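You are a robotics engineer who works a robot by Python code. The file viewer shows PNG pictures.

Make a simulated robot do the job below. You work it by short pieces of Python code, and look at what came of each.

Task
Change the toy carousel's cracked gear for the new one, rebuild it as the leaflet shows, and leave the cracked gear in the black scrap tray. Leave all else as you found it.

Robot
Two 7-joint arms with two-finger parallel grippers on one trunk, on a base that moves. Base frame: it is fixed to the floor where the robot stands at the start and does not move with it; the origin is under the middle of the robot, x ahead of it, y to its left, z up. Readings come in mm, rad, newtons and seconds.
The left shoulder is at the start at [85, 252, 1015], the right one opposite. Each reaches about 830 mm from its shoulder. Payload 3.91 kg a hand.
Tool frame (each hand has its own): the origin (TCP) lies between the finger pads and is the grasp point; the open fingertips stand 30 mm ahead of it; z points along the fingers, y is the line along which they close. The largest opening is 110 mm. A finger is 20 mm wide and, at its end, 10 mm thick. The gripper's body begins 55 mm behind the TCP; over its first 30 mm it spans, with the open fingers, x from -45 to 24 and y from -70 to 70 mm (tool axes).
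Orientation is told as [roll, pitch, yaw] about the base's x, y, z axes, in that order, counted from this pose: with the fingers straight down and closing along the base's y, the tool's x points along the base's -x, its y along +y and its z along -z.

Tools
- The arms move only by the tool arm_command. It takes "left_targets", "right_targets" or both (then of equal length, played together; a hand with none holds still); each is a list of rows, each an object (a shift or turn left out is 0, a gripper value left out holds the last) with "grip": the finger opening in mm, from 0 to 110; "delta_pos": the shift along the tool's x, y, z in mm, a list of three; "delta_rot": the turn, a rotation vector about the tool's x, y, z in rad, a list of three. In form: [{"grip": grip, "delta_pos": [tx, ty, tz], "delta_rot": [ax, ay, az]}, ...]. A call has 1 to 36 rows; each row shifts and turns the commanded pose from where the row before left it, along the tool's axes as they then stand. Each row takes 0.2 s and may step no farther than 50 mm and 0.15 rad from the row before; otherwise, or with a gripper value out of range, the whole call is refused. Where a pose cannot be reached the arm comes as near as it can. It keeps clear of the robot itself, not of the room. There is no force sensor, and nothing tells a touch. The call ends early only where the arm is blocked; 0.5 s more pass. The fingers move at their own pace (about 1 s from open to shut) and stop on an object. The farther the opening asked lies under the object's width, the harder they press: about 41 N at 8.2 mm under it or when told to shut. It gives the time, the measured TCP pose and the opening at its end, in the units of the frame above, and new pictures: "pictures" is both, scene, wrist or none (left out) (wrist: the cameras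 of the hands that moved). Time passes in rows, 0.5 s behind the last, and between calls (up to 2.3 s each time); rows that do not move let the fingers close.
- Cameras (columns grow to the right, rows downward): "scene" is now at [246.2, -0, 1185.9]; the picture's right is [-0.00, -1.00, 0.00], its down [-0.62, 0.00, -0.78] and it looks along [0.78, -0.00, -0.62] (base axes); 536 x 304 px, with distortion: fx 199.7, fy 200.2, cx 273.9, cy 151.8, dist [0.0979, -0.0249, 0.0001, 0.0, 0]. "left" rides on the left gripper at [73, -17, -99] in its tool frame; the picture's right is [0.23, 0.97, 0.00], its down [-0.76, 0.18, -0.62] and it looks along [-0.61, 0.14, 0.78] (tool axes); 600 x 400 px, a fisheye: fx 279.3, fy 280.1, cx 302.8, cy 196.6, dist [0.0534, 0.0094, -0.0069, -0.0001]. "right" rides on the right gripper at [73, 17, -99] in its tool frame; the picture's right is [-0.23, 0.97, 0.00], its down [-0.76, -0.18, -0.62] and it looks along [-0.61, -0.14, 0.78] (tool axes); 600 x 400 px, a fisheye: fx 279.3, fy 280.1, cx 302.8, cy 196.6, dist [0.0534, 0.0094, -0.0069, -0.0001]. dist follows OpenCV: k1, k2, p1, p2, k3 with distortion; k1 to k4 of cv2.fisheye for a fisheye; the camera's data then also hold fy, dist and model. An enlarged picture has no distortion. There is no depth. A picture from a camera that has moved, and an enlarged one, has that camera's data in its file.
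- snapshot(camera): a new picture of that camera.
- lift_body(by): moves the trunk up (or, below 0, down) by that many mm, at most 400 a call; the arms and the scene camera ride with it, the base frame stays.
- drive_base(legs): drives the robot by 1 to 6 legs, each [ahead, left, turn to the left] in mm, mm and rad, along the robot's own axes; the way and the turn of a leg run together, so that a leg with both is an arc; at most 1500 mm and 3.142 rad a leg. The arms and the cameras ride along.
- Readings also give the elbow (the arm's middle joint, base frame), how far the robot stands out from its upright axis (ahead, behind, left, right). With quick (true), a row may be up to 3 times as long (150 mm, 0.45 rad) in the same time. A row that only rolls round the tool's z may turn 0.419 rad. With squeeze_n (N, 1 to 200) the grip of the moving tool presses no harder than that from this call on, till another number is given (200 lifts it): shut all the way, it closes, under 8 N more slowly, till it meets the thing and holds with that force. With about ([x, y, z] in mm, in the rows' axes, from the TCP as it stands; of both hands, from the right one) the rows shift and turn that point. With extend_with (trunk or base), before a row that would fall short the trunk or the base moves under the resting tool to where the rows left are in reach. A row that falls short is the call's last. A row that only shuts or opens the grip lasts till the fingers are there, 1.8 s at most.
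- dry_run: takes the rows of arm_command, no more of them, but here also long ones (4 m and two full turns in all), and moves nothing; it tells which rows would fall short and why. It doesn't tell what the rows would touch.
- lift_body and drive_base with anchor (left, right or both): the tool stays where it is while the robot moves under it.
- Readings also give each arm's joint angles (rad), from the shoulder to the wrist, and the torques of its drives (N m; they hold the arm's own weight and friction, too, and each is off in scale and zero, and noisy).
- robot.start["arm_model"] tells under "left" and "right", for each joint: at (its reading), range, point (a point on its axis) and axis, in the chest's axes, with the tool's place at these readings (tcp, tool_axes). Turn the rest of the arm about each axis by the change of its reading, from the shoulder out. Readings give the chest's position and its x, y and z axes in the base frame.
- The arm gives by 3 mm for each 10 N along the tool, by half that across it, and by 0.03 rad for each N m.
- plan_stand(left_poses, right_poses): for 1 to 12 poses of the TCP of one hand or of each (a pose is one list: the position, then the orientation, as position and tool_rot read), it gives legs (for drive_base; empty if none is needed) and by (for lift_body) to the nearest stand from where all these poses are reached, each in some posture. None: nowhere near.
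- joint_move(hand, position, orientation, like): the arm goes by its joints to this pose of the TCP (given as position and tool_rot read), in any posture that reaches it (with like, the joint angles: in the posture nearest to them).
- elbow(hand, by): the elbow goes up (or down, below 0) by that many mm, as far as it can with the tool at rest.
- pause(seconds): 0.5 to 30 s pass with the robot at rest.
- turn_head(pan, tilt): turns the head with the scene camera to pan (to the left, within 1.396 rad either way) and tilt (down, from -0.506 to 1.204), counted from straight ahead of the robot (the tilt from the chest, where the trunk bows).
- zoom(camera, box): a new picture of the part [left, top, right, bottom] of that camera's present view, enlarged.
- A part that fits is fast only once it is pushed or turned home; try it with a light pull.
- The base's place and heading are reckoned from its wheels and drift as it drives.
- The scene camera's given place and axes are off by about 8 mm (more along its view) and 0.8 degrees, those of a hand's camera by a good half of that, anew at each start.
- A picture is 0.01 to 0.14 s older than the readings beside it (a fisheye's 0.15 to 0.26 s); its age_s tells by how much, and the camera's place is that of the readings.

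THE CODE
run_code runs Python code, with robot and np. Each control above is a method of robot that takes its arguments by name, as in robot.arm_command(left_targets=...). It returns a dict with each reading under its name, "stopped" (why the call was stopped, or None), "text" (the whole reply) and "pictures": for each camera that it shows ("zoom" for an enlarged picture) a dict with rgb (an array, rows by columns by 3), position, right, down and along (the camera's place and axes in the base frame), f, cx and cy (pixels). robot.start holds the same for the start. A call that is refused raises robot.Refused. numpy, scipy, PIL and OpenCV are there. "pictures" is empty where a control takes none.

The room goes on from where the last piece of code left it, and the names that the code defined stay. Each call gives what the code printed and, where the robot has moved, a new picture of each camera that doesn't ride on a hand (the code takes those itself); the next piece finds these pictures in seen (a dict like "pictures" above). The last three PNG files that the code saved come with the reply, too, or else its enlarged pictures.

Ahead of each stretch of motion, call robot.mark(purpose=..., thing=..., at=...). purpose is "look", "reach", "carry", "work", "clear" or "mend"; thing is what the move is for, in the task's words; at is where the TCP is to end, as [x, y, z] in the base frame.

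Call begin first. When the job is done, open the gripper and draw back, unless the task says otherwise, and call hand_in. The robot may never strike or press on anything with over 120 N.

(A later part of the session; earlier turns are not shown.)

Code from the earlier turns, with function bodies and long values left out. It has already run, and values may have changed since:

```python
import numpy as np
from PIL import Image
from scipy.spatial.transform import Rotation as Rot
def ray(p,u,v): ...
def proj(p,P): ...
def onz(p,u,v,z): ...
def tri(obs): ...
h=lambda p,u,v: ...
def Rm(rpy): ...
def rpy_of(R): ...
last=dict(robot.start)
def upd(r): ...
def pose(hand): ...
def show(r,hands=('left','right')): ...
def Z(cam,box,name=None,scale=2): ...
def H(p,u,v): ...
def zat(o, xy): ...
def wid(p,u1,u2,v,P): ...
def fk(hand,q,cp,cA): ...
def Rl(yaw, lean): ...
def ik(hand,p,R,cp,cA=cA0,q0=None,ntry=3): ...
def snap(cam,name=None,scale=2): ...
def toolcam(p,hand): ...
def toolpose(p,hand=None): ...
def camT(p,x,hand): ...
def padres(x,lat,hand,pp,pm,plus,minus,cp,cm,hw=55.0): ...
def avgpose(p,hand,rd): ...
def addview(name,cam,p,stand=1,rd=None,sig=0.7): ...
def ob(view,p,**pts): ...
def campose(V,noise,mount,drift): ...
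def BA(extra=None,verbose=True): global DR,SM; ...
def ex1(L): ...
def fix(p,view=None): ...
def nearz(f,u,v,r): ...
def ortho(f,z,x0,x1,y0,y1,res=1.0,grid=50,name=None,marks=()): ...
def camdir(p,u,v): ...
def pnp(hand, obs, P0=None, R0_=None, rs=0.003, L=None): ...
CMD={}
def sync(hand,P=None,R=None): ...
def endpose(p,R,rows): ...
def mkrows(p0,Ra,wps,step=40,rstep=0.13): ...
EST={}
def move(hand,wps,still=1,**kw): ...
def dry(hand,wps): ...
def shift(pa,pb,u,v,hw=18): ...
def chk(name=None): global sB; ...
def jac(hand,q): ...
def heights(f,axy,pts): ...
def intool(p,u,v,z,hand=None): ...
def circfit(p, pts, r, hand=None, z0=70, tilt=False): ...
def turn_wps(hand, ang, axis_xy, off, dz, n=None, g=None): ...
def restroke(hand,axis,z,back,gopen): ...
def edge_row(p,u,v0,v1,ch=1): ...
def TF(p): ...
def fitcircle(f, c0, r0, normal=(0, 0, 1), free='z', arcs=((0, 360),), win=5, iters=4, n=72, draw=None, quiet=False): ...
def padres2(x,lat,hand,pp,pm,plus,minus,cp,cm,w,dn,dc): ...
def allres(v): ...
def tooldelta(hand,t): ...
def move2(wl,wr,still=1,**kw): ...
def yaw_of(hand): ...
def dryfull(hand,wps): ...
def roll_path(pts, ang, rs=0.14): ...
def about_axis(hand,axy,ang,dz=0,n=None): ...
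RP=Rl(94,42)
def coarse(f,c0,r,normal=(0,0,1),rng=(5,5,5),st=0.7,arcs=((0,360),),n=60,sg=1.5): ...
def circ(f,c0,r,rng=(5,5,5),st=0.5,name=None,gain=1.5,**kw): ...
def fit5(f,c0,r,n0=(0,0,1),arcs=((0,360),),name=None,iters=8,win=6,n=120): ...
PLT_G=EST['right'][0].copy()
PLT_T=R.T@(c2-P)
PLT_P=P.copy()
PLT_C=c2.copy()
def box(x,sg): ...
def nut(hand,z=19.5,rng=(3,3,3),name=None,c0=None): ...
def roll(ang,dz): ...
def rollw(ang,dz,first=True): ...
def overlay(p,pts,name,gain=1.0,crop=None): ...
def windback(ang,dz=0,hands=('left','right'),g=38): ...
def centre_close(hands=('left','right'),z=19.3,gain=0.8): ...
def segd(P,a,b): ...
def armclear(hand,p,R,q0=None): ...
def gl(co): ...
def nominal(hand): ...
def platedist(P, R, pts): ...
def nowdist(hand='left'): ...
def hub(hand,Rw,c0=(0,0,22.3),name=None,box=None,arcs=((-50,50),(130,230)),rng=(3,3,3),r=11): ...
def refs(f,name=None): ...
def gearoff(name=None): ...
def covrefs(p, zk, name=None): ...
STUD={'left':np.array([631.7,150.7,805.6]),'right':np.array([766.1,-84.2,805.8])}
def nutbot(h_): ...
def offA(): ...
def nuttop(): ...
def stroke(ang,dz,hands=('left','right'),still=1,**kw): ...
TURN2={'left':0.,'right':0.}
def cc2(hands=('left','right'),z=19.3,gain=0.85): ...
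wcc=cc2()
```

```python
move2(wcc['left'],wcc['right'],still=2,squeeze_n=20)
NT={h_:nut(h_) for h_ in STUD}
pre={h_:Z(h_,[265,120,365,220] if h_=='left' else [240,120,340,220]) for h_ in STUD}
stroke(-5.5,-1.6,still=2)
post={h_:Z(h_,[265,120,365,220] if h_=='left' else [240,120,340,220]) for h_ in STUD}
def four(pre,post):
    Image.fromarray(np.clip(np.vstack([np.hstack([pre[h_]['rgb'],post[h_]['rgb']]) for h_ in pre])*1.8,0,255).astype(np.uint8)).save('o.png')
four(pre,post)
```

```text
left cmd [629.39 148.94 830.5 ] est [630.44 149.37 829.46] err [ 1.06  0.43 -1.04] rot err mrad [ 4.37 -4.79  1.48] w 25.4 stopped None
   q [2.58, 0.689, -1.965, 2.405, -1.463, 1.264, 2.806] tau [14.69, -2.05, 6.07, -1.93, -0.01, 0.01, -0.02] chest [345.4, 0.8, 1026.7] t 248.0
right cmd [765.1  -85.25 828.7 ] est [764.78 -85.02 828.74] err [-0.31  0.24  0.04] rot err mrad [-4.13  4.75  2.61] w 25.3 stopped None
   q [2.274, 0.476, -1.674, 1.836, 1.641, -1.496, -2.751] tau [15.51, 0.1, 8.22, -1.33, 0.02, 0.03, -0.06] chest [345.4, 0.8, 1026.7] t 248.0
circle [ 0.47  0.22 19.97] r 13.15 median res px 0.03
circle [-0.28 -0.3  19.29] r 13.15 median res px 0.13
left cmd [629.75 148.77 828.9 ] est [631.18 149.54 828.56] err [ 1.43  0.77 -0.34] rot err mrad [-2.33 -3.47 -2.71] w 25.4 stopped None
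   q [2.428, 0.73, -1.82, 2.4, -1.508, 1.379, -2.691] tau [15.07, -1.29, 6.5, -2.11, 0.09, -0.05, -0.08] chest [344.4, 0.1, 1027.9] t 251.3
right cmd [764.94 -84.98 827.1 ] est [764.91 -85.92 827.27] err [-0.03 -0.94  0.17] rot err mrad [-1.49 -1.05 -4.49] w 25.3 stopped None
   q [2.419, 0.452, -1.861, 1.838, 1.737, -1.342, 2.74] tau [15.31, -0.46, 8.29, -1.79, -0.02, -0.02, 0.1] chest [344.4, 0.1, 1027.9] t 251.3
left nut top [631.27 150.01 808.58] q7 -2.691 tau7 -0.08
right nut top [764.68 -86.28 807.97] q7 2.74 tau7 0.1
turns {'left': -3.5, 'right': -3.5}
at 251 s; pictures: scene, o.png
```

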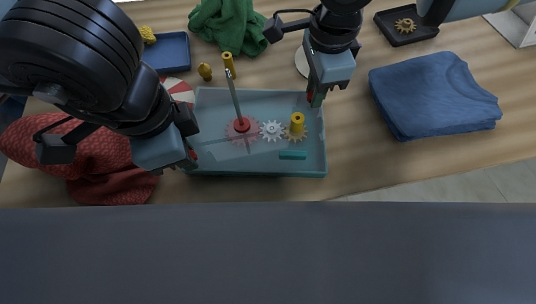

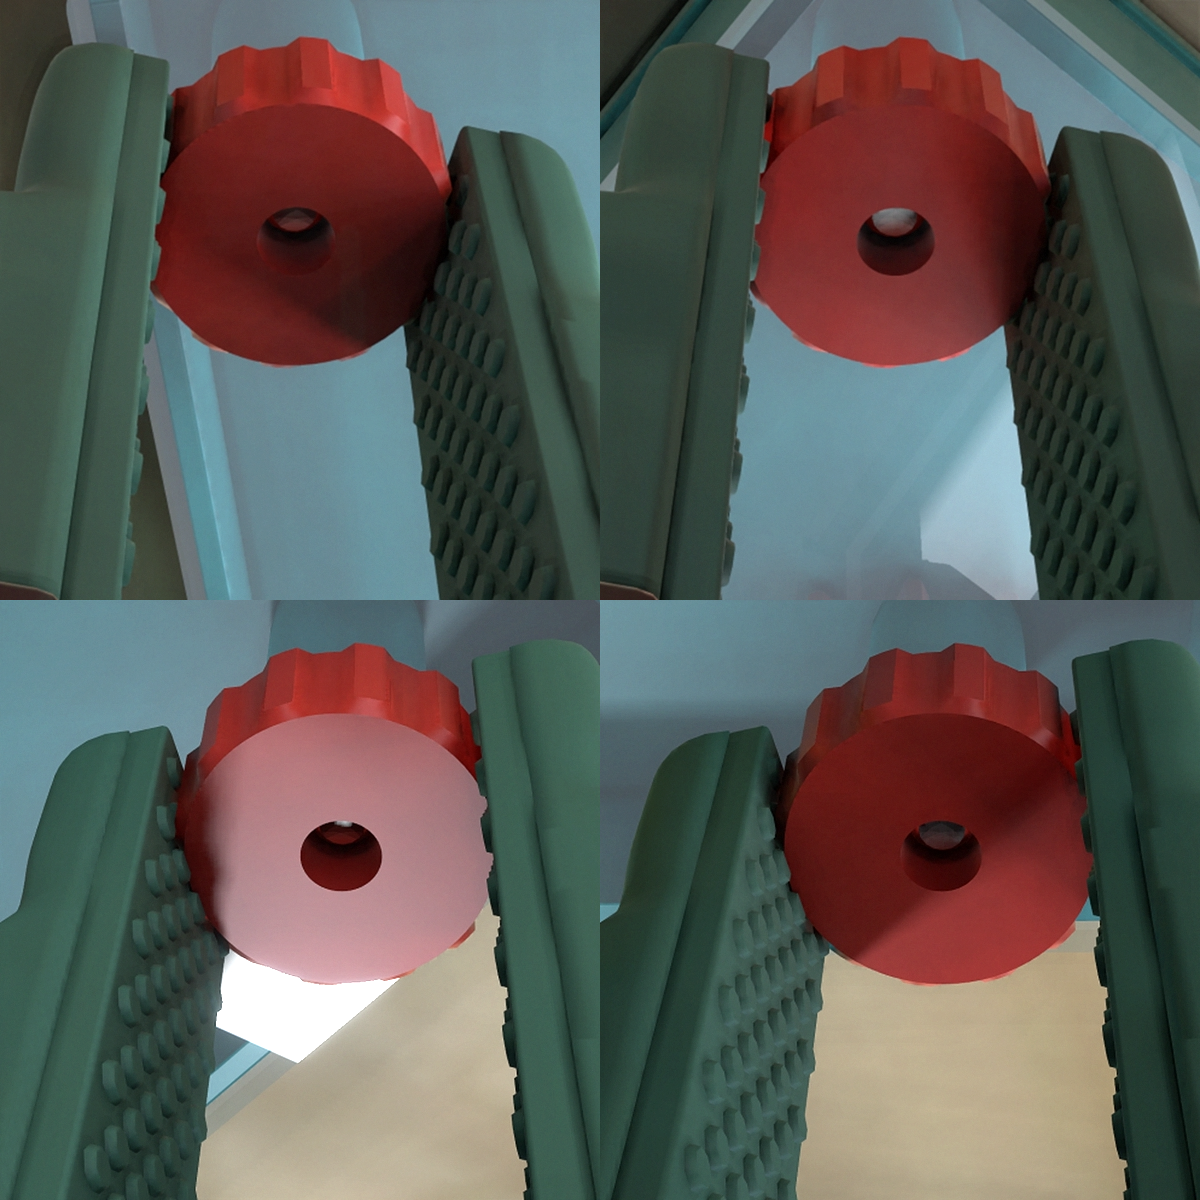

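```python
windback(5.5,0.7)
wcc=cc2(z=19.5)
move2(wcc['left'],wcc['right'],still=2,squeeze_n=20)
NT={h_:nut(h_) for h_ in STUD}
def hpic(): return {h_:Z(h_,[265,120,365,220] if h_=='left' else [240,120,340,220]) for h_ in STUD}
pre=hpic()
stroke(-1.64,-0.6,still=1)
post=hpic();four(pre,post)
```

```text
left cmd [629.75 148.77 829.6 ] est [630.77 148.69 827.38] err [ 1.02 -0.08 -2.22] rot err mrad [ 4.   -3.28 -2.59] w 38.2 stopped None
   q [2.562, 0.691, -1.96, 2.398, -1.47, 1.269, 2.8] tau [15.04, -2.2, 5.91, -2.15, 0.1, 0.1, -0.06] chest [345.1, -0.0, 1027.5] t 255.5
right cmd [764.94 -84.98 827.8 ] est [766.12 -85.48 828.65] err [ 1.18 -0.5   0.85] rot err mrad [-0.38  2.27  0.57] w 38.3 stopped None
   q [2.258, 0.478, -1.66, 1.834, 1.627, -1.503, -2.751] tau [14.9, -0.5, 8.08, -1.45, 0.02, 0.07, 0.05] chest [345.1, -0.0, 1027.5] t 255.5
circle [-0.1  -0.87 19.1 ] r 13.15 median res px 0.06
left nut top world [630.   149.01 808.27]
circle [-0.98 -1.13 19.25] r 13.15 median res px 0.09
right nut top world [764.59 -85.65 809.4 ]
left cmd [629.03 148.98 829.94] est [630.39 148.64 829.  ] err [ 1.36 -0.35 -0.94] rot err mrad [ 3.75 -0.12 -5.06] w 25.4 stopped None
   q [2.564, 0.693, -1.957, 2.4, -1.464, 1.271, 2.8] tau [14.96, -1.75, 6.27, -2.8, -0.45, 0.11, -0.05] chest [344.9, -0.0, 1027.5] t 257.2
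right cmd [763.68 -85.11 828.01] est [764.28 -86.76 828.  ] err [ 0.6  -1.64 -0.01] rot err mrad [-1.38  0.12  1.14] w 25.5 stopped None
   q [2.258, 0.482, -1.658, 1.841, 1.625, -1.504, -2.745] tau [15.0, 0.02, 8.73, -1.52, 0.24, -0.07, 0.01] chest [344.9, -0.0, 1027.5] t 257.2
circle [ 0.66  0.18 20.31] r 13.15 median res px 0.03
circle [-0.07 -0.26 19.39] r 13.15 median res px 0.07
left cmd [628.94 149.98 829.34] est [629.96 151.23 828.26] err [ 1.02  1.25 -1.07] rot err mrad [ 0.25 -1.16 -2.77] w 25.4 stopped None
   q [2.508, 0.714, -1.906, 2.405, -1.489, 1.312, 1.164] tau [14.35, -1.86, 6.94, -2.72, -0.53, -0.61, -0.04] chest [344.8, 0.7, 1028.2] t 258.6
right cmd [763.31 -85.27 827.41] est [763.91 -85.44 828.06] err [ 0.6  -0.17  0.65] rot err mrad [ 0.84  1.83 -0.65] w 25.5 stopped None
   q [2.29, 0.478, -1.703, 1.84, 1.646, -1.466, -1.105] tau [13.44, 0.42, 7.04, -1.02, 0.21, -0.42, 0.0] chest [344.8, 0.7, 1028.2] t 258.6
left nut top [630.49 150.77 807.96] q7 1.164 tau7 -0.04
right nut top [763.98 -85.18 808.67] q7 -1.105 tau7 0.0
turns {'left': -3.76, 'right': -3.76}
at 259 s; pictures: scene, z1.png, z2.png, o.png
```

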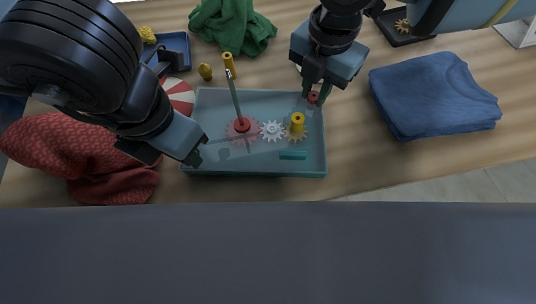

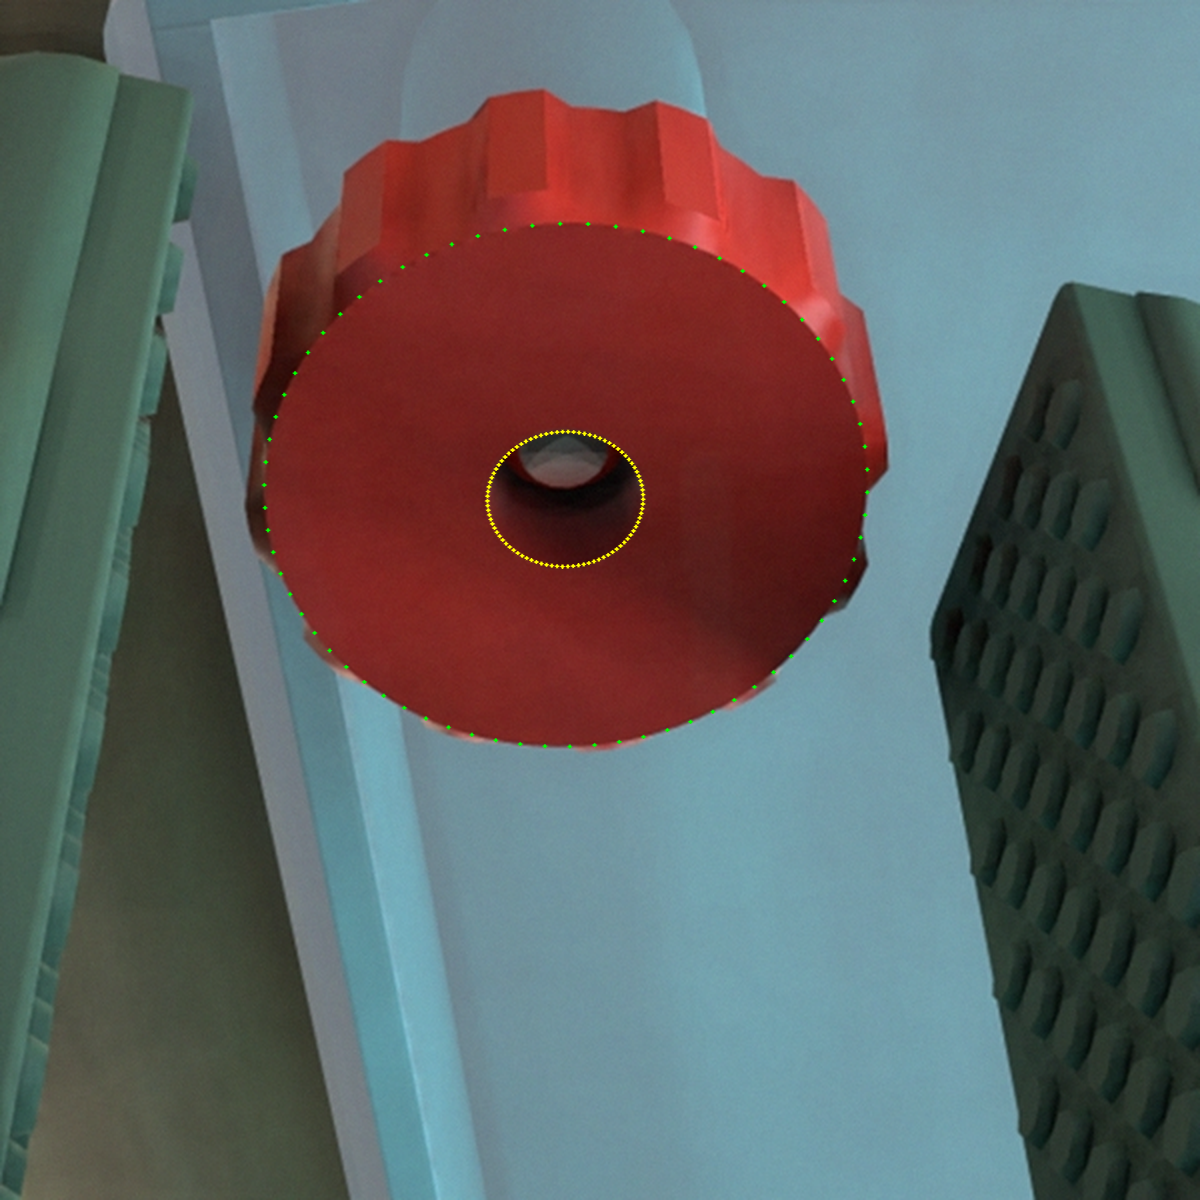

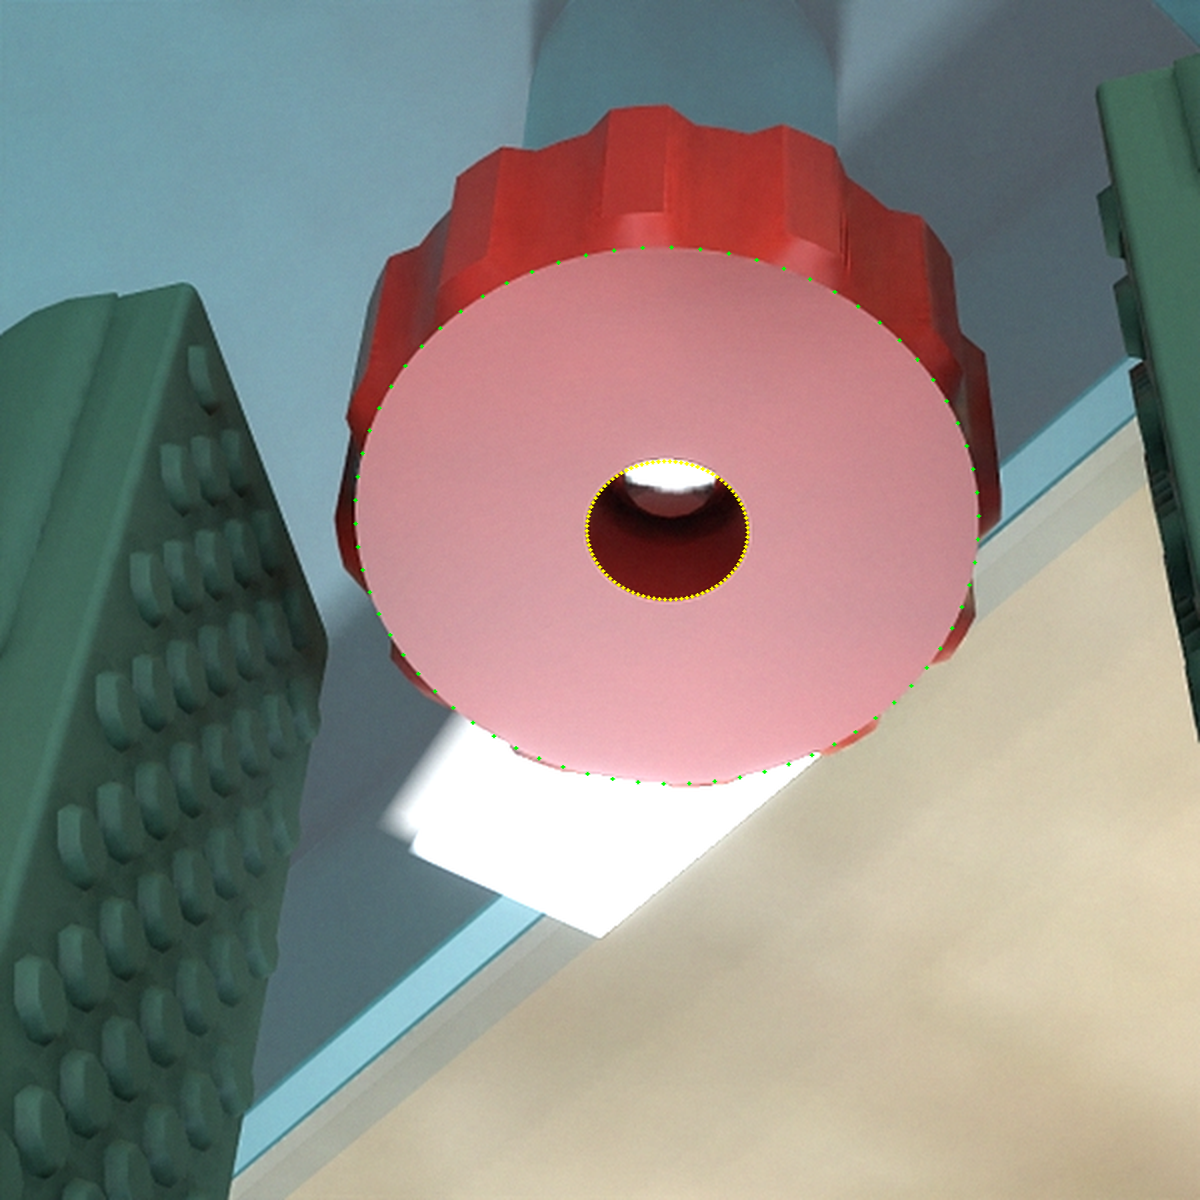

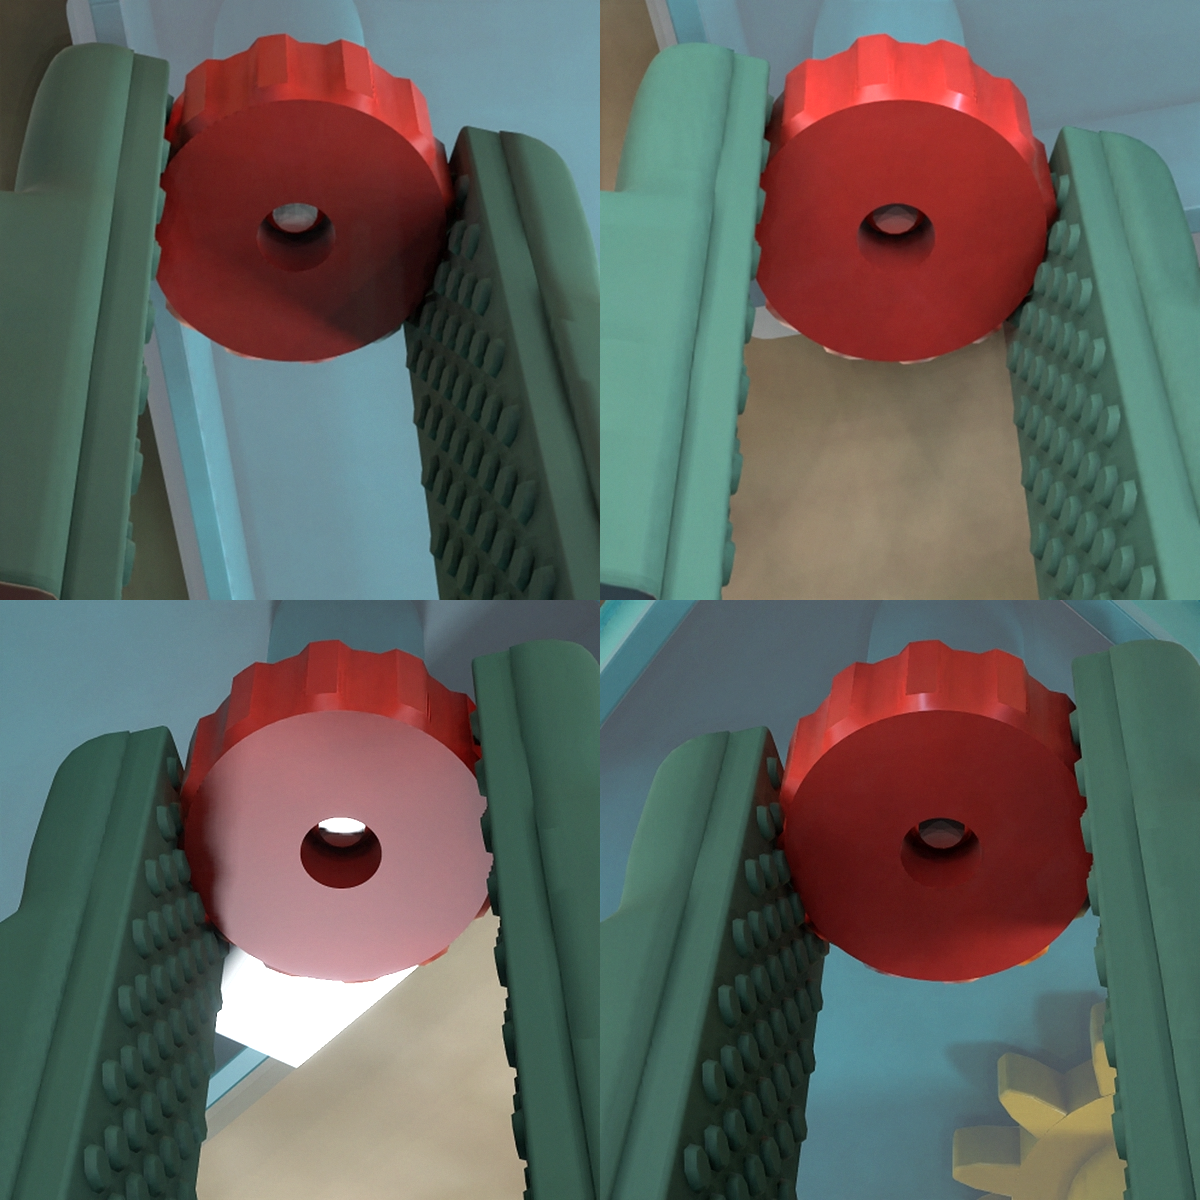

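```python
def tq(h_): return (-(last[h_+'_joint torques'][6]+0.04) if h_=='left' else last[h_+'_joint torques'][6]-0.02)
import io,contextlib
for i_ in range(8):
    with contextlib.redirect_stdout(io.StringIO()): r_=stroke(-0.41,-0.08,still=0)
    print(round(TURN2['left']/6.283,2),[round(tq(h_),2) for h_ in STUD],[round(Rot.from_matrix(EST[h_][1]@CMD[h_][1].T).as_rotvec()[2]*1000,1) for h_ in STUD],[EST[h_][0].round(1) for h_ in STUD],r_['stopped'])
    if max(tq(h_) for h_ in STUD)>0.16 or r_['stopped']: break
post=hpic();four(pre,post)
```

```text
-3.83 [0.04, 0.02] [np.float64(-2.4), np.float64(5.8)] [array([630.3, 150.5, 828.9]), array([764.5, -85. , 828.2])] None
-3.89 [-0.0, 0.07] [np.float64(-5.4), np.float64(0.7)] [array([631.5, 150.7, 828.6]), array([764.4, -85. , 827.7])] None
-3.96 [0.07, -0.07] [np.float64(-1.7), np.float64(1.3)] [array([631.2, 151.1, 828. ]), array([765. , -84.3, 827.8])] None
-4.02 [0.11, 0.15] [np.float64(4.0), np.float64(3.5)] [array([631.1, 150.9, 829.1]), array([764.9, -85.4, 827.9])] None
-4.09 [0.31, 0.34] [np.float64(8.6), np.float64(9.5)] [array([631.3, 150.9, 828.7]), array([764.2, -85.2, 828.6])] None
at 262 s; pictures: scene, o.png
```

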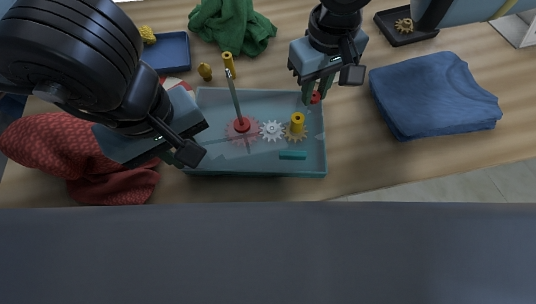

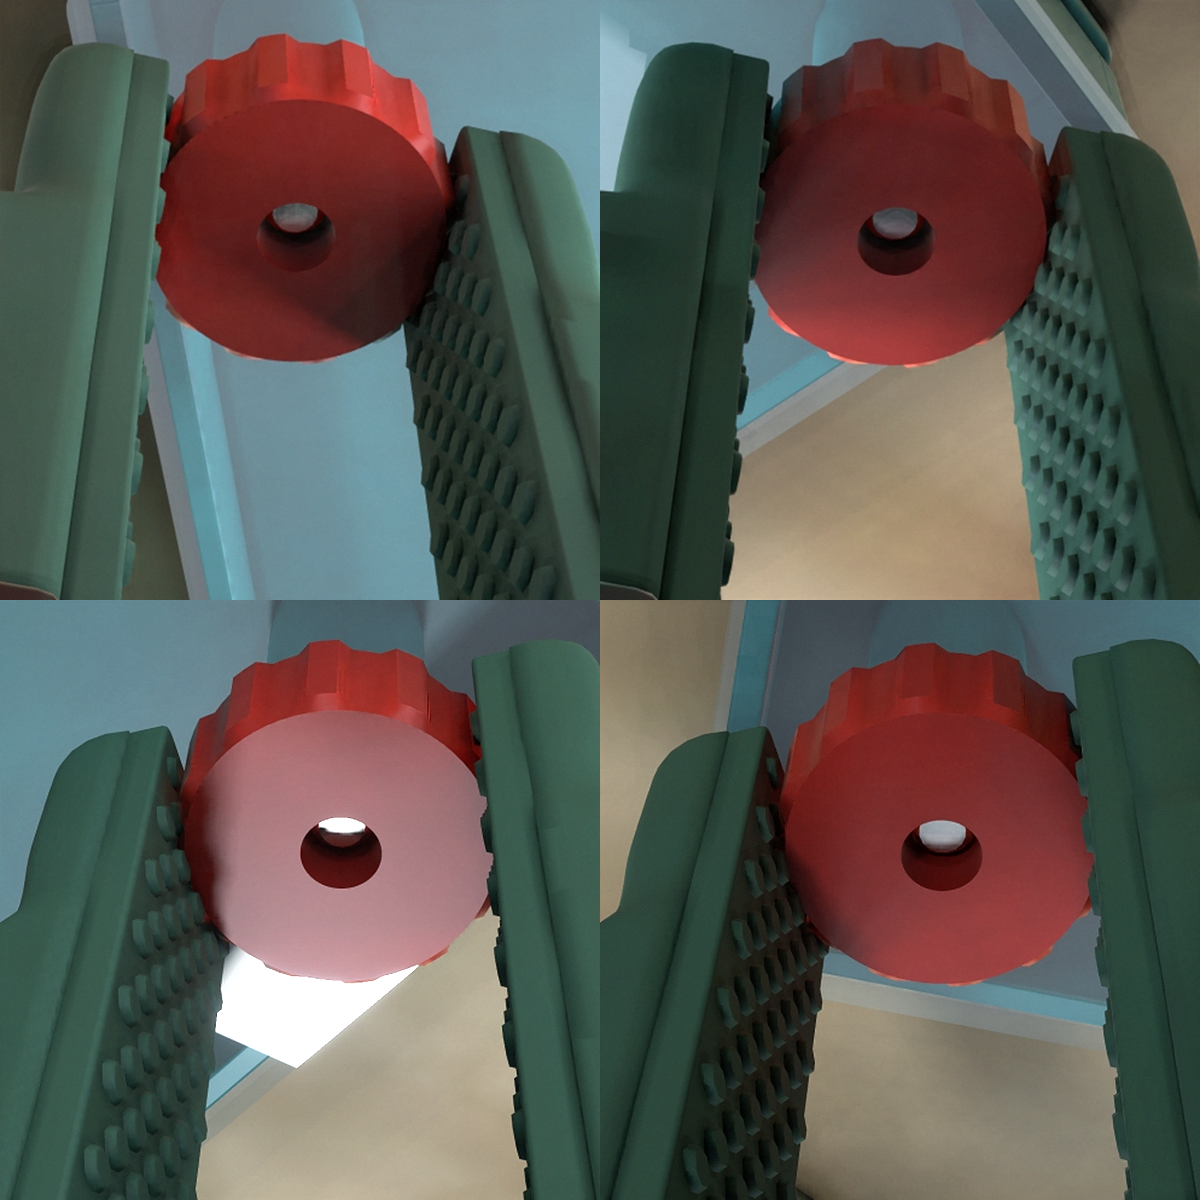

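```python
pre=post
r_=stroke(-0.2,0,still=2)
print([round(tq(h_),2) for h_ in STUD])
post=hpic();four(pre,post)
```

```text
left cmd [630.13 149.63 828.94] est [629.59 149.79 829.  ] err [-0.53  0.16  0.06] rot err mrad [ 2.88 -3.    4.32] w 26.4 stopped None
   q [2.48, 0.723, -1.859, 2.405, -1.487, 1.351, -1.075] tau [14.41, -1.42, 6.56, -2.44, -0.41, -0.03, -0.27] chest [345.3, 0.7, 1025.0] t 263.2
right cmd [763.3  -84.78 827.01] est [762.71 -85.83 826.76] err [-0.58 -1.05 -0.25] rot err mrad [-3.36 -1.7   8.48] w 26.0 stopped None
   q [2.361, 0.469, -1.772, 1.847, 1.691, -1.415, 1.134] tau [14.8, 0.7, 8.38, -1.98, 0.23, -0.03, 0.31] chest [345.3, 0.7, 1025.0] t 263.2
left nut top [628.98 149.74 808.69] q7 -1.075 tau7 -0.27
right nut top [762.87 -86.13 807.37] q7 1.134 tau7 0.31
turns {'left': -4.12, 'right': -4.12}
[0.23, 0.29]
at 263 s; pictures: scene, o.png
```

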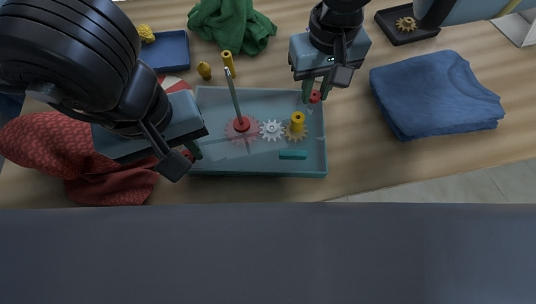

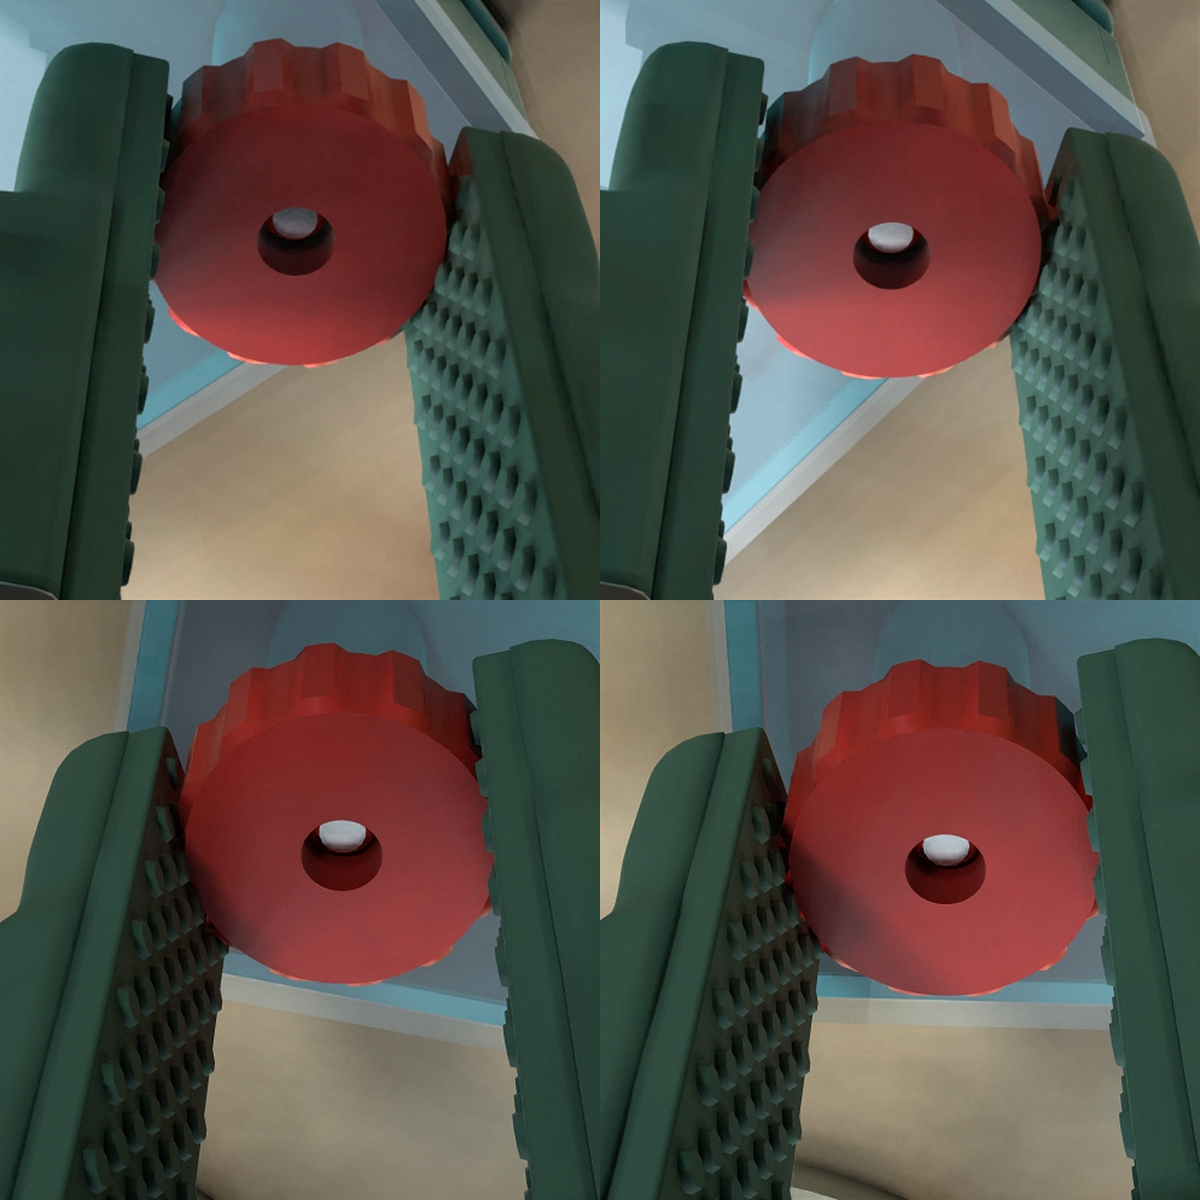

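```python
pre=post
move2([dict(g=0)],[dict(g=0)],still=0,squeeze_n=32)
NT={h_:nut(h_) for h_ in STUD}
r_=stroke(-0.16,0,still=2)
print([round(tq(h_),2) for h_ in STUD])
post=hpic();four(pre,post)
```

```text
left cmd [630.13 149.63 828.94] est [629.62 149.84 829.03] err [-0.51  0.2   0.09] rot err mrad [ 2.55 -2.96  4.81] w 26.2 stopped None
   q [2.48, 0.723, -1.857, 2.407, -1.487, 1.351, -1.075] tau [14.83, -2.5, 6.23, -1.89, -0.13, 0.1, 0.03] chest [345.4, 0.7, 1025.0] t 264.0
right cmd [763.3  -84.78 827.01] est [762.71 -85.81 826.76] err [-0.58 -1.03 -0.25] rot err mrad [-2.2  -1.01  6.01] w 25.9 stopped None
   q [2.361, 0.469, -1.772, 1.847, 1.691, -1.415, 1.138] tau [14.84, 0.54, 8.61, -1.99, 0.1, 0.15, 0.16] chest [345.4, 0.7, 1025.0] t 264.0
circle [-1.21  0.24 20.25] r 13.15 median res px 0.07
circle [-1.58 -0.27 19.19] r 13.15 median res px 0.14
left cmd [630.03 149.8  828.94] est [631.1  150.31 828.66] err [ 1.07  0.51 -0.28] rot err mrad [ 2.74 -4.67 14.67] w 26.9 stopped None
   q [2.464, 0.724, -1.855, 2.403, -1.497, 1.354, -1.227] tau [14.78, -2.03, 6.54, -0.57, 0.22, -0.4, -0.48] chest [345.6, 0.8, 1027.0] t 264.7
right cmd [763.3  -84.52 827.01] est [761.95 -85.41 827.58] err [-1.35 -0.89  0.57] rot err mrad [-2.65 -0.19 13.85] w 26.4 stopped None
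   q [2.365, 0.466, -1.787, 1.845, 1.695, -1.401, 1.286] tau [15.78, -0.39, 8.43, -2.77, 0.27, -0.08, 0.45] chest [345.6, 0.8, 1027.0] t 264.7
left nut top [632.29 150.93 808.41] q7 -1.227 tau7 -0.48
right nut top [763.55 -85.62 808.39] q7 1.286 tau7 0.45
turns {'left': -4.15, 'right': -4.15}
[0.44, 0.43]
at 265 s; pictures: scene, o.png
```

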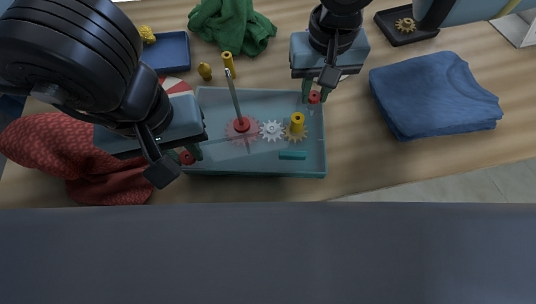

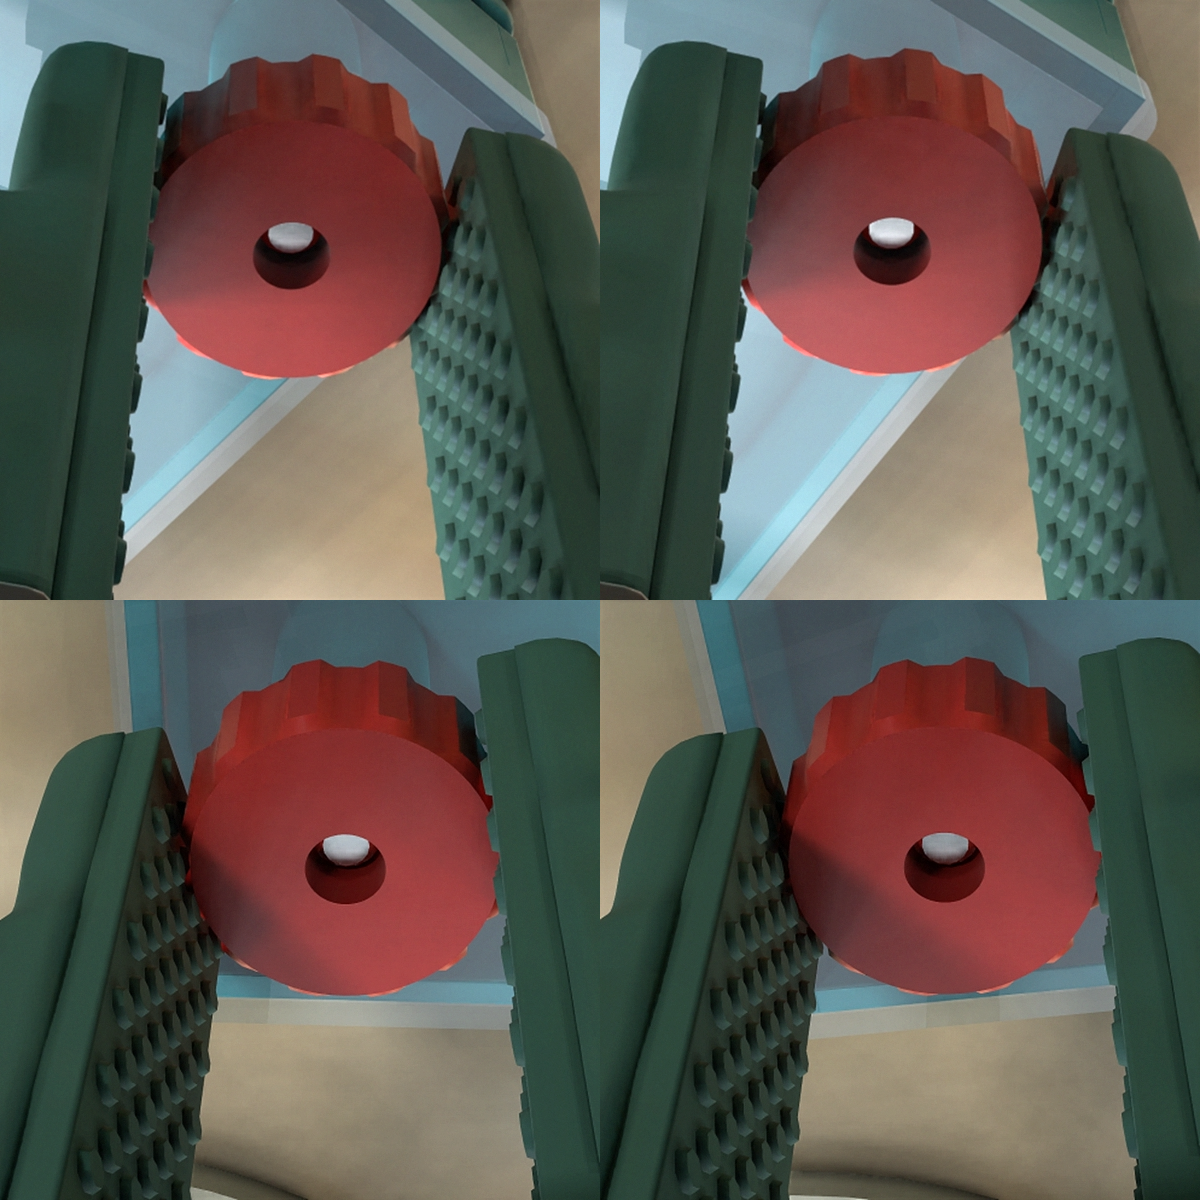

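```python
print(PLT_P,PLT_G,PLT_T,PLT_C,rpy_of(RP),yaw_of('left') if True else 0,yaw_of('right'))
robot.mark(purpose='clear',thing='red nuts',at=[640,160,870])
w_=[dict(g=40),dict(d=[0,0,15]),dict(d=[0,0,25])]
move2([dict(g=40),dict(d=[0,0,15]),dict(d=[-2,5,25])],[dict(g=38),dict(d=[0,0,15]),dict(d=[3,-5,25])],still=0,squeeze_n=200)
wl=[dict(p=[650,240,900],R=Rl(45,0),step=40,rstep=.145),dict(p=[730,300,905],R=Rl(140,0),rstep=.145),dict(p=[790,300,905],R=Rl(200,0),rstep=.145,g=36)]
PRE=np.array(PLT_P,float)-100*RP[:,2]
wr=[dict(p=[800,-160,895],R=Rl(35,8),step=40,rstep=.145),dict(p=PRE+[-25,-20,25],R=Rl(84,36),rstep=.145),dict(p=PRE,R=RP,rstep=.145,g=37)]
print(PRE);dryfull('left',wl);dryfull('right',wr+[dict(p=PLT_P)])
```

```text
[ 913.61 -147.12  798.04] [706.09  48.36 837.72] [11.65 -0.02 34.47] [ 912.8  -131.98  764.65] [ 0.   -0.73  1.64] 0.2609632524259928 0.051523742186673625
left cmd [628.03 154.8  868.94] est [626.94 153.67 867.54] err [-1.09 -1.13 -1.4 ] rot err mrad [ 1.9  -5.64 -0.58] w 40.2 stopped None
   q [2.534, 0.756, -1.773, 2.409, -1.368, 1.414, -1.271] tau [14.81, -2.59, 6.39, -2.77, 0.13, 0.11, -0.06] chest [345.5, 0.7, 1026.9] t 266.2
right cmd [766.3  -89.52 867.01] est [767.45 -88.92 866.92] err [ 1.14  0.6  -0.09] rot err mrad [-0.54 -1.27  3.15] w 38.6 stopped None
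   q [2.416, 0.478, -1.733, 1.827, 1.759, -1.47, 1.269] tau [15.12, -0.57, 8.49, -2.8, 0.08, -0.14, 0.01] chest [345.5, 0.7, 1026.9] t 266.2
[ 918.28 -213.87  872.35]
24 every row is in reach
16 every row is in reach
at 266 s; pictures: scene
```

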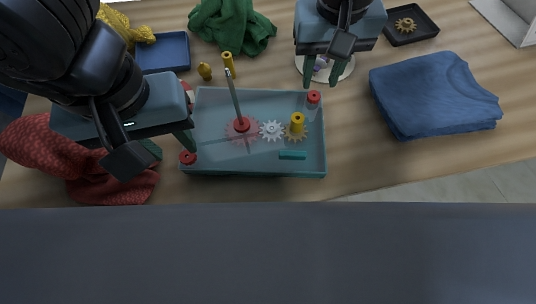

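```python
ya=np.degrees(yaw_of('left'))
wl=[dict(p=[650,240,900],rv=[0,0,-np.radians(35)],step=40,rstep=.25),dict(p=[730,300,905],rv=[0,0,-np.radians(90)],rstep=.3),dict(p=[790,300,905],rv=[0,0,-np.radians(225-125-ya)],rstep=.3,g=36)]
dryfull('left',wl)
robot.mark(purpose='reach',thing='platform',at=[913.6,-147.1,798])
move2(wl,wr,still=3)
rp=Z('right',[150,0,430,215],None,2);frp=fix(rp)
c_p=circ(frp,np.array(PLT_C),75,rng=(4,4,3),name='r.png')
sP2=Z('scene',[280,15,375,90],'s.png',2)
```

```text
14 every row is in reach
Traceback (most recent call last):
  File "code144", line 5, in <module>
    move2(wl,wr,still=3)
    ~~~~~^^^^^^^^^^^^^^^
  File "code54", line 5, in move2
    r=upd(robot.arm_command(left_targets=rows['left'],right_targets=rows['right'],**kw))
          ~~~~~~~~~~~~~~~~~^^^^^^^^^^^^^^^^^^^^^^^^^^^^^^^^^^^^^^^^^^^^^^^^^^^^^^^^^^^^
Refused: row 1 steps farther than a row can; nothing moved
at 266 s; pictures: scene
```

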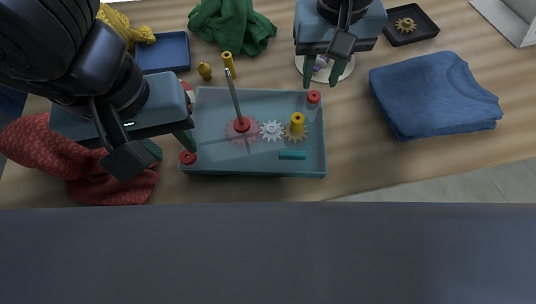

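```python
wl=[dict(p=[650,240,900],R=Rl(47,0),step=40,rstep=.145),dict(p=[720,310,905],R=Rl(138,0),rstep=.145,g=36)]
move2(wl,wr,still=2)
rp=Z('right',[150,0,430,215],None,2);frp=fix(rp)
c_p=circ(frp,np.array(PLT_C),75,rng=(4,4,3),name='r.png')
sP2=Z('scene',[280,15,375,90],'s.png',2)
```

```text
left cmd [720. 310. 905.] est [721.05 311.12 906.47] err [1.05 1.12 1.47] rot err mrad [-0.87  0.41 -0.78] w 36.2 stopped None
   q [2.604, 1.131, -1.808, 2.089, -1.342, 1.611, 0.208] tau [14.18, -4.47, 7.5, -2.83, 0.13, 0.07, -0.07] chest [345.0, 0.3, 1025.7] t 269.9
right cmd [ 918.28 -213.87  872.35] est [ 919.34 -214.93  873.26] err [ 1.06 -1.06  0.91] rot err mrad [-4.94  7.37  3.11] w 37.5 stopped None
   q [2.084, 0.686, -1.381, 1.121, 2.136, -1.408, -1.246] tau [17.85, 1.13, 7.41, 0.03, 0.66, 0.19, 0.02] chest [345.0, 0.3, 1025.7] t 269.9
circle [ 913.21 -132.22  765.07] r 75 median res px 0.17
at 270 s; pictures: scene, r.png, s.png
```

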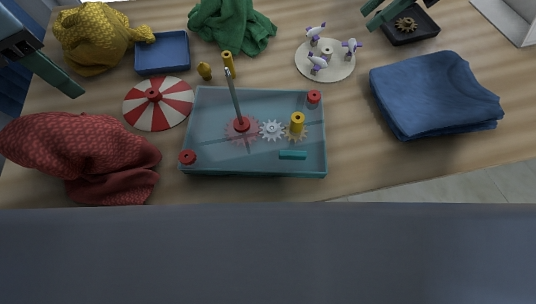

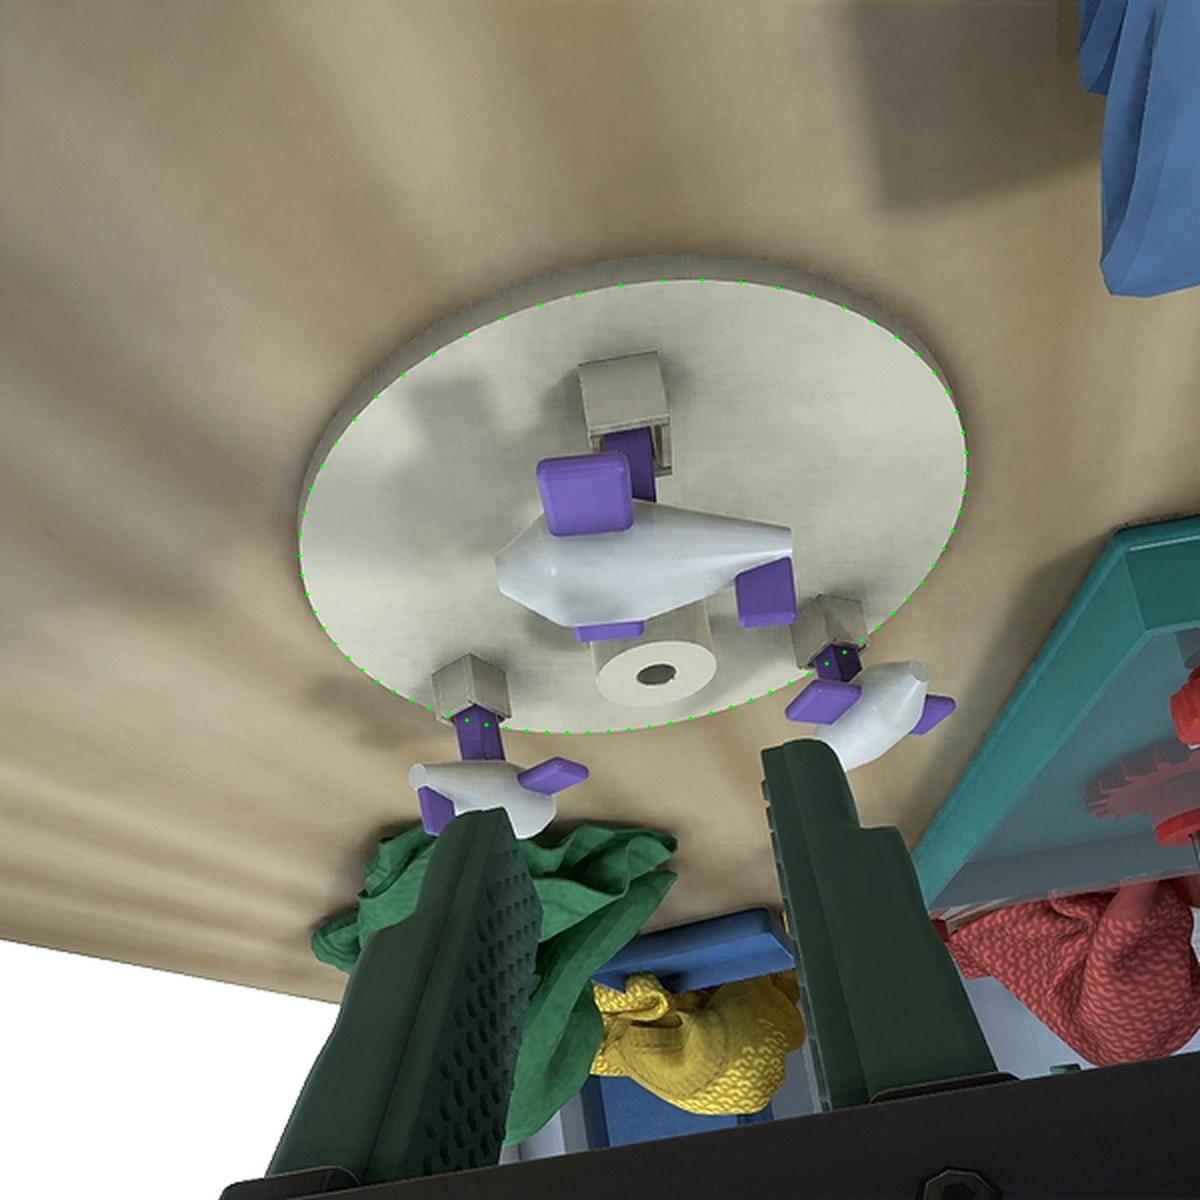

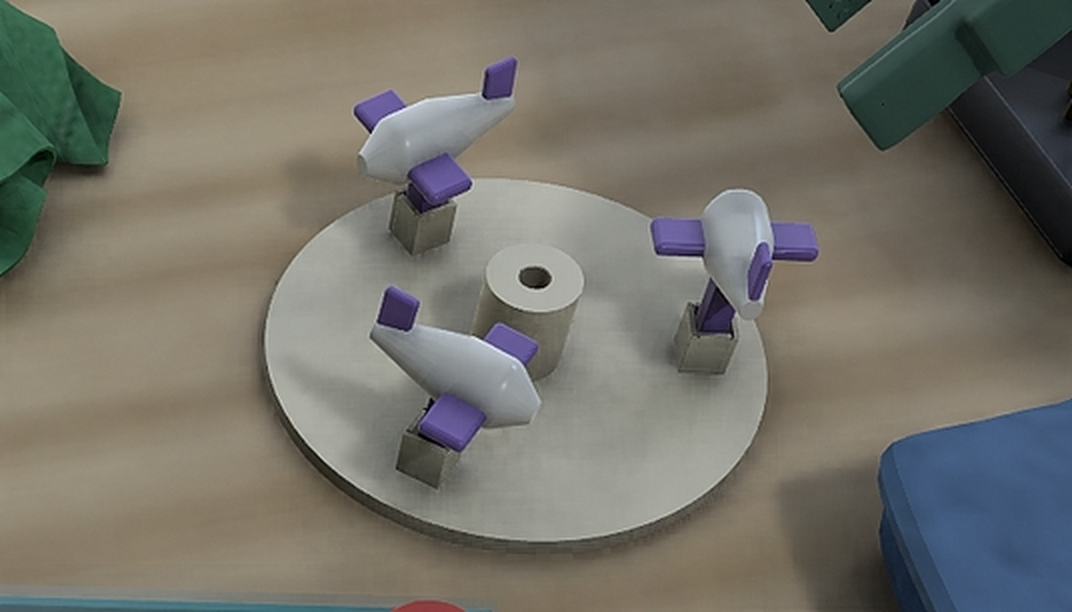

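```python
pl1=Z('scene',[303,48,337,80],'s.png',2)
pl2=Z('right',[315,95,395,165],'r.png',2)
pl3=Z('right',[225,110,305,180],'r2.png',2)
```

```text
at 270 s; pictures: s.png, r.png, r2.png
```

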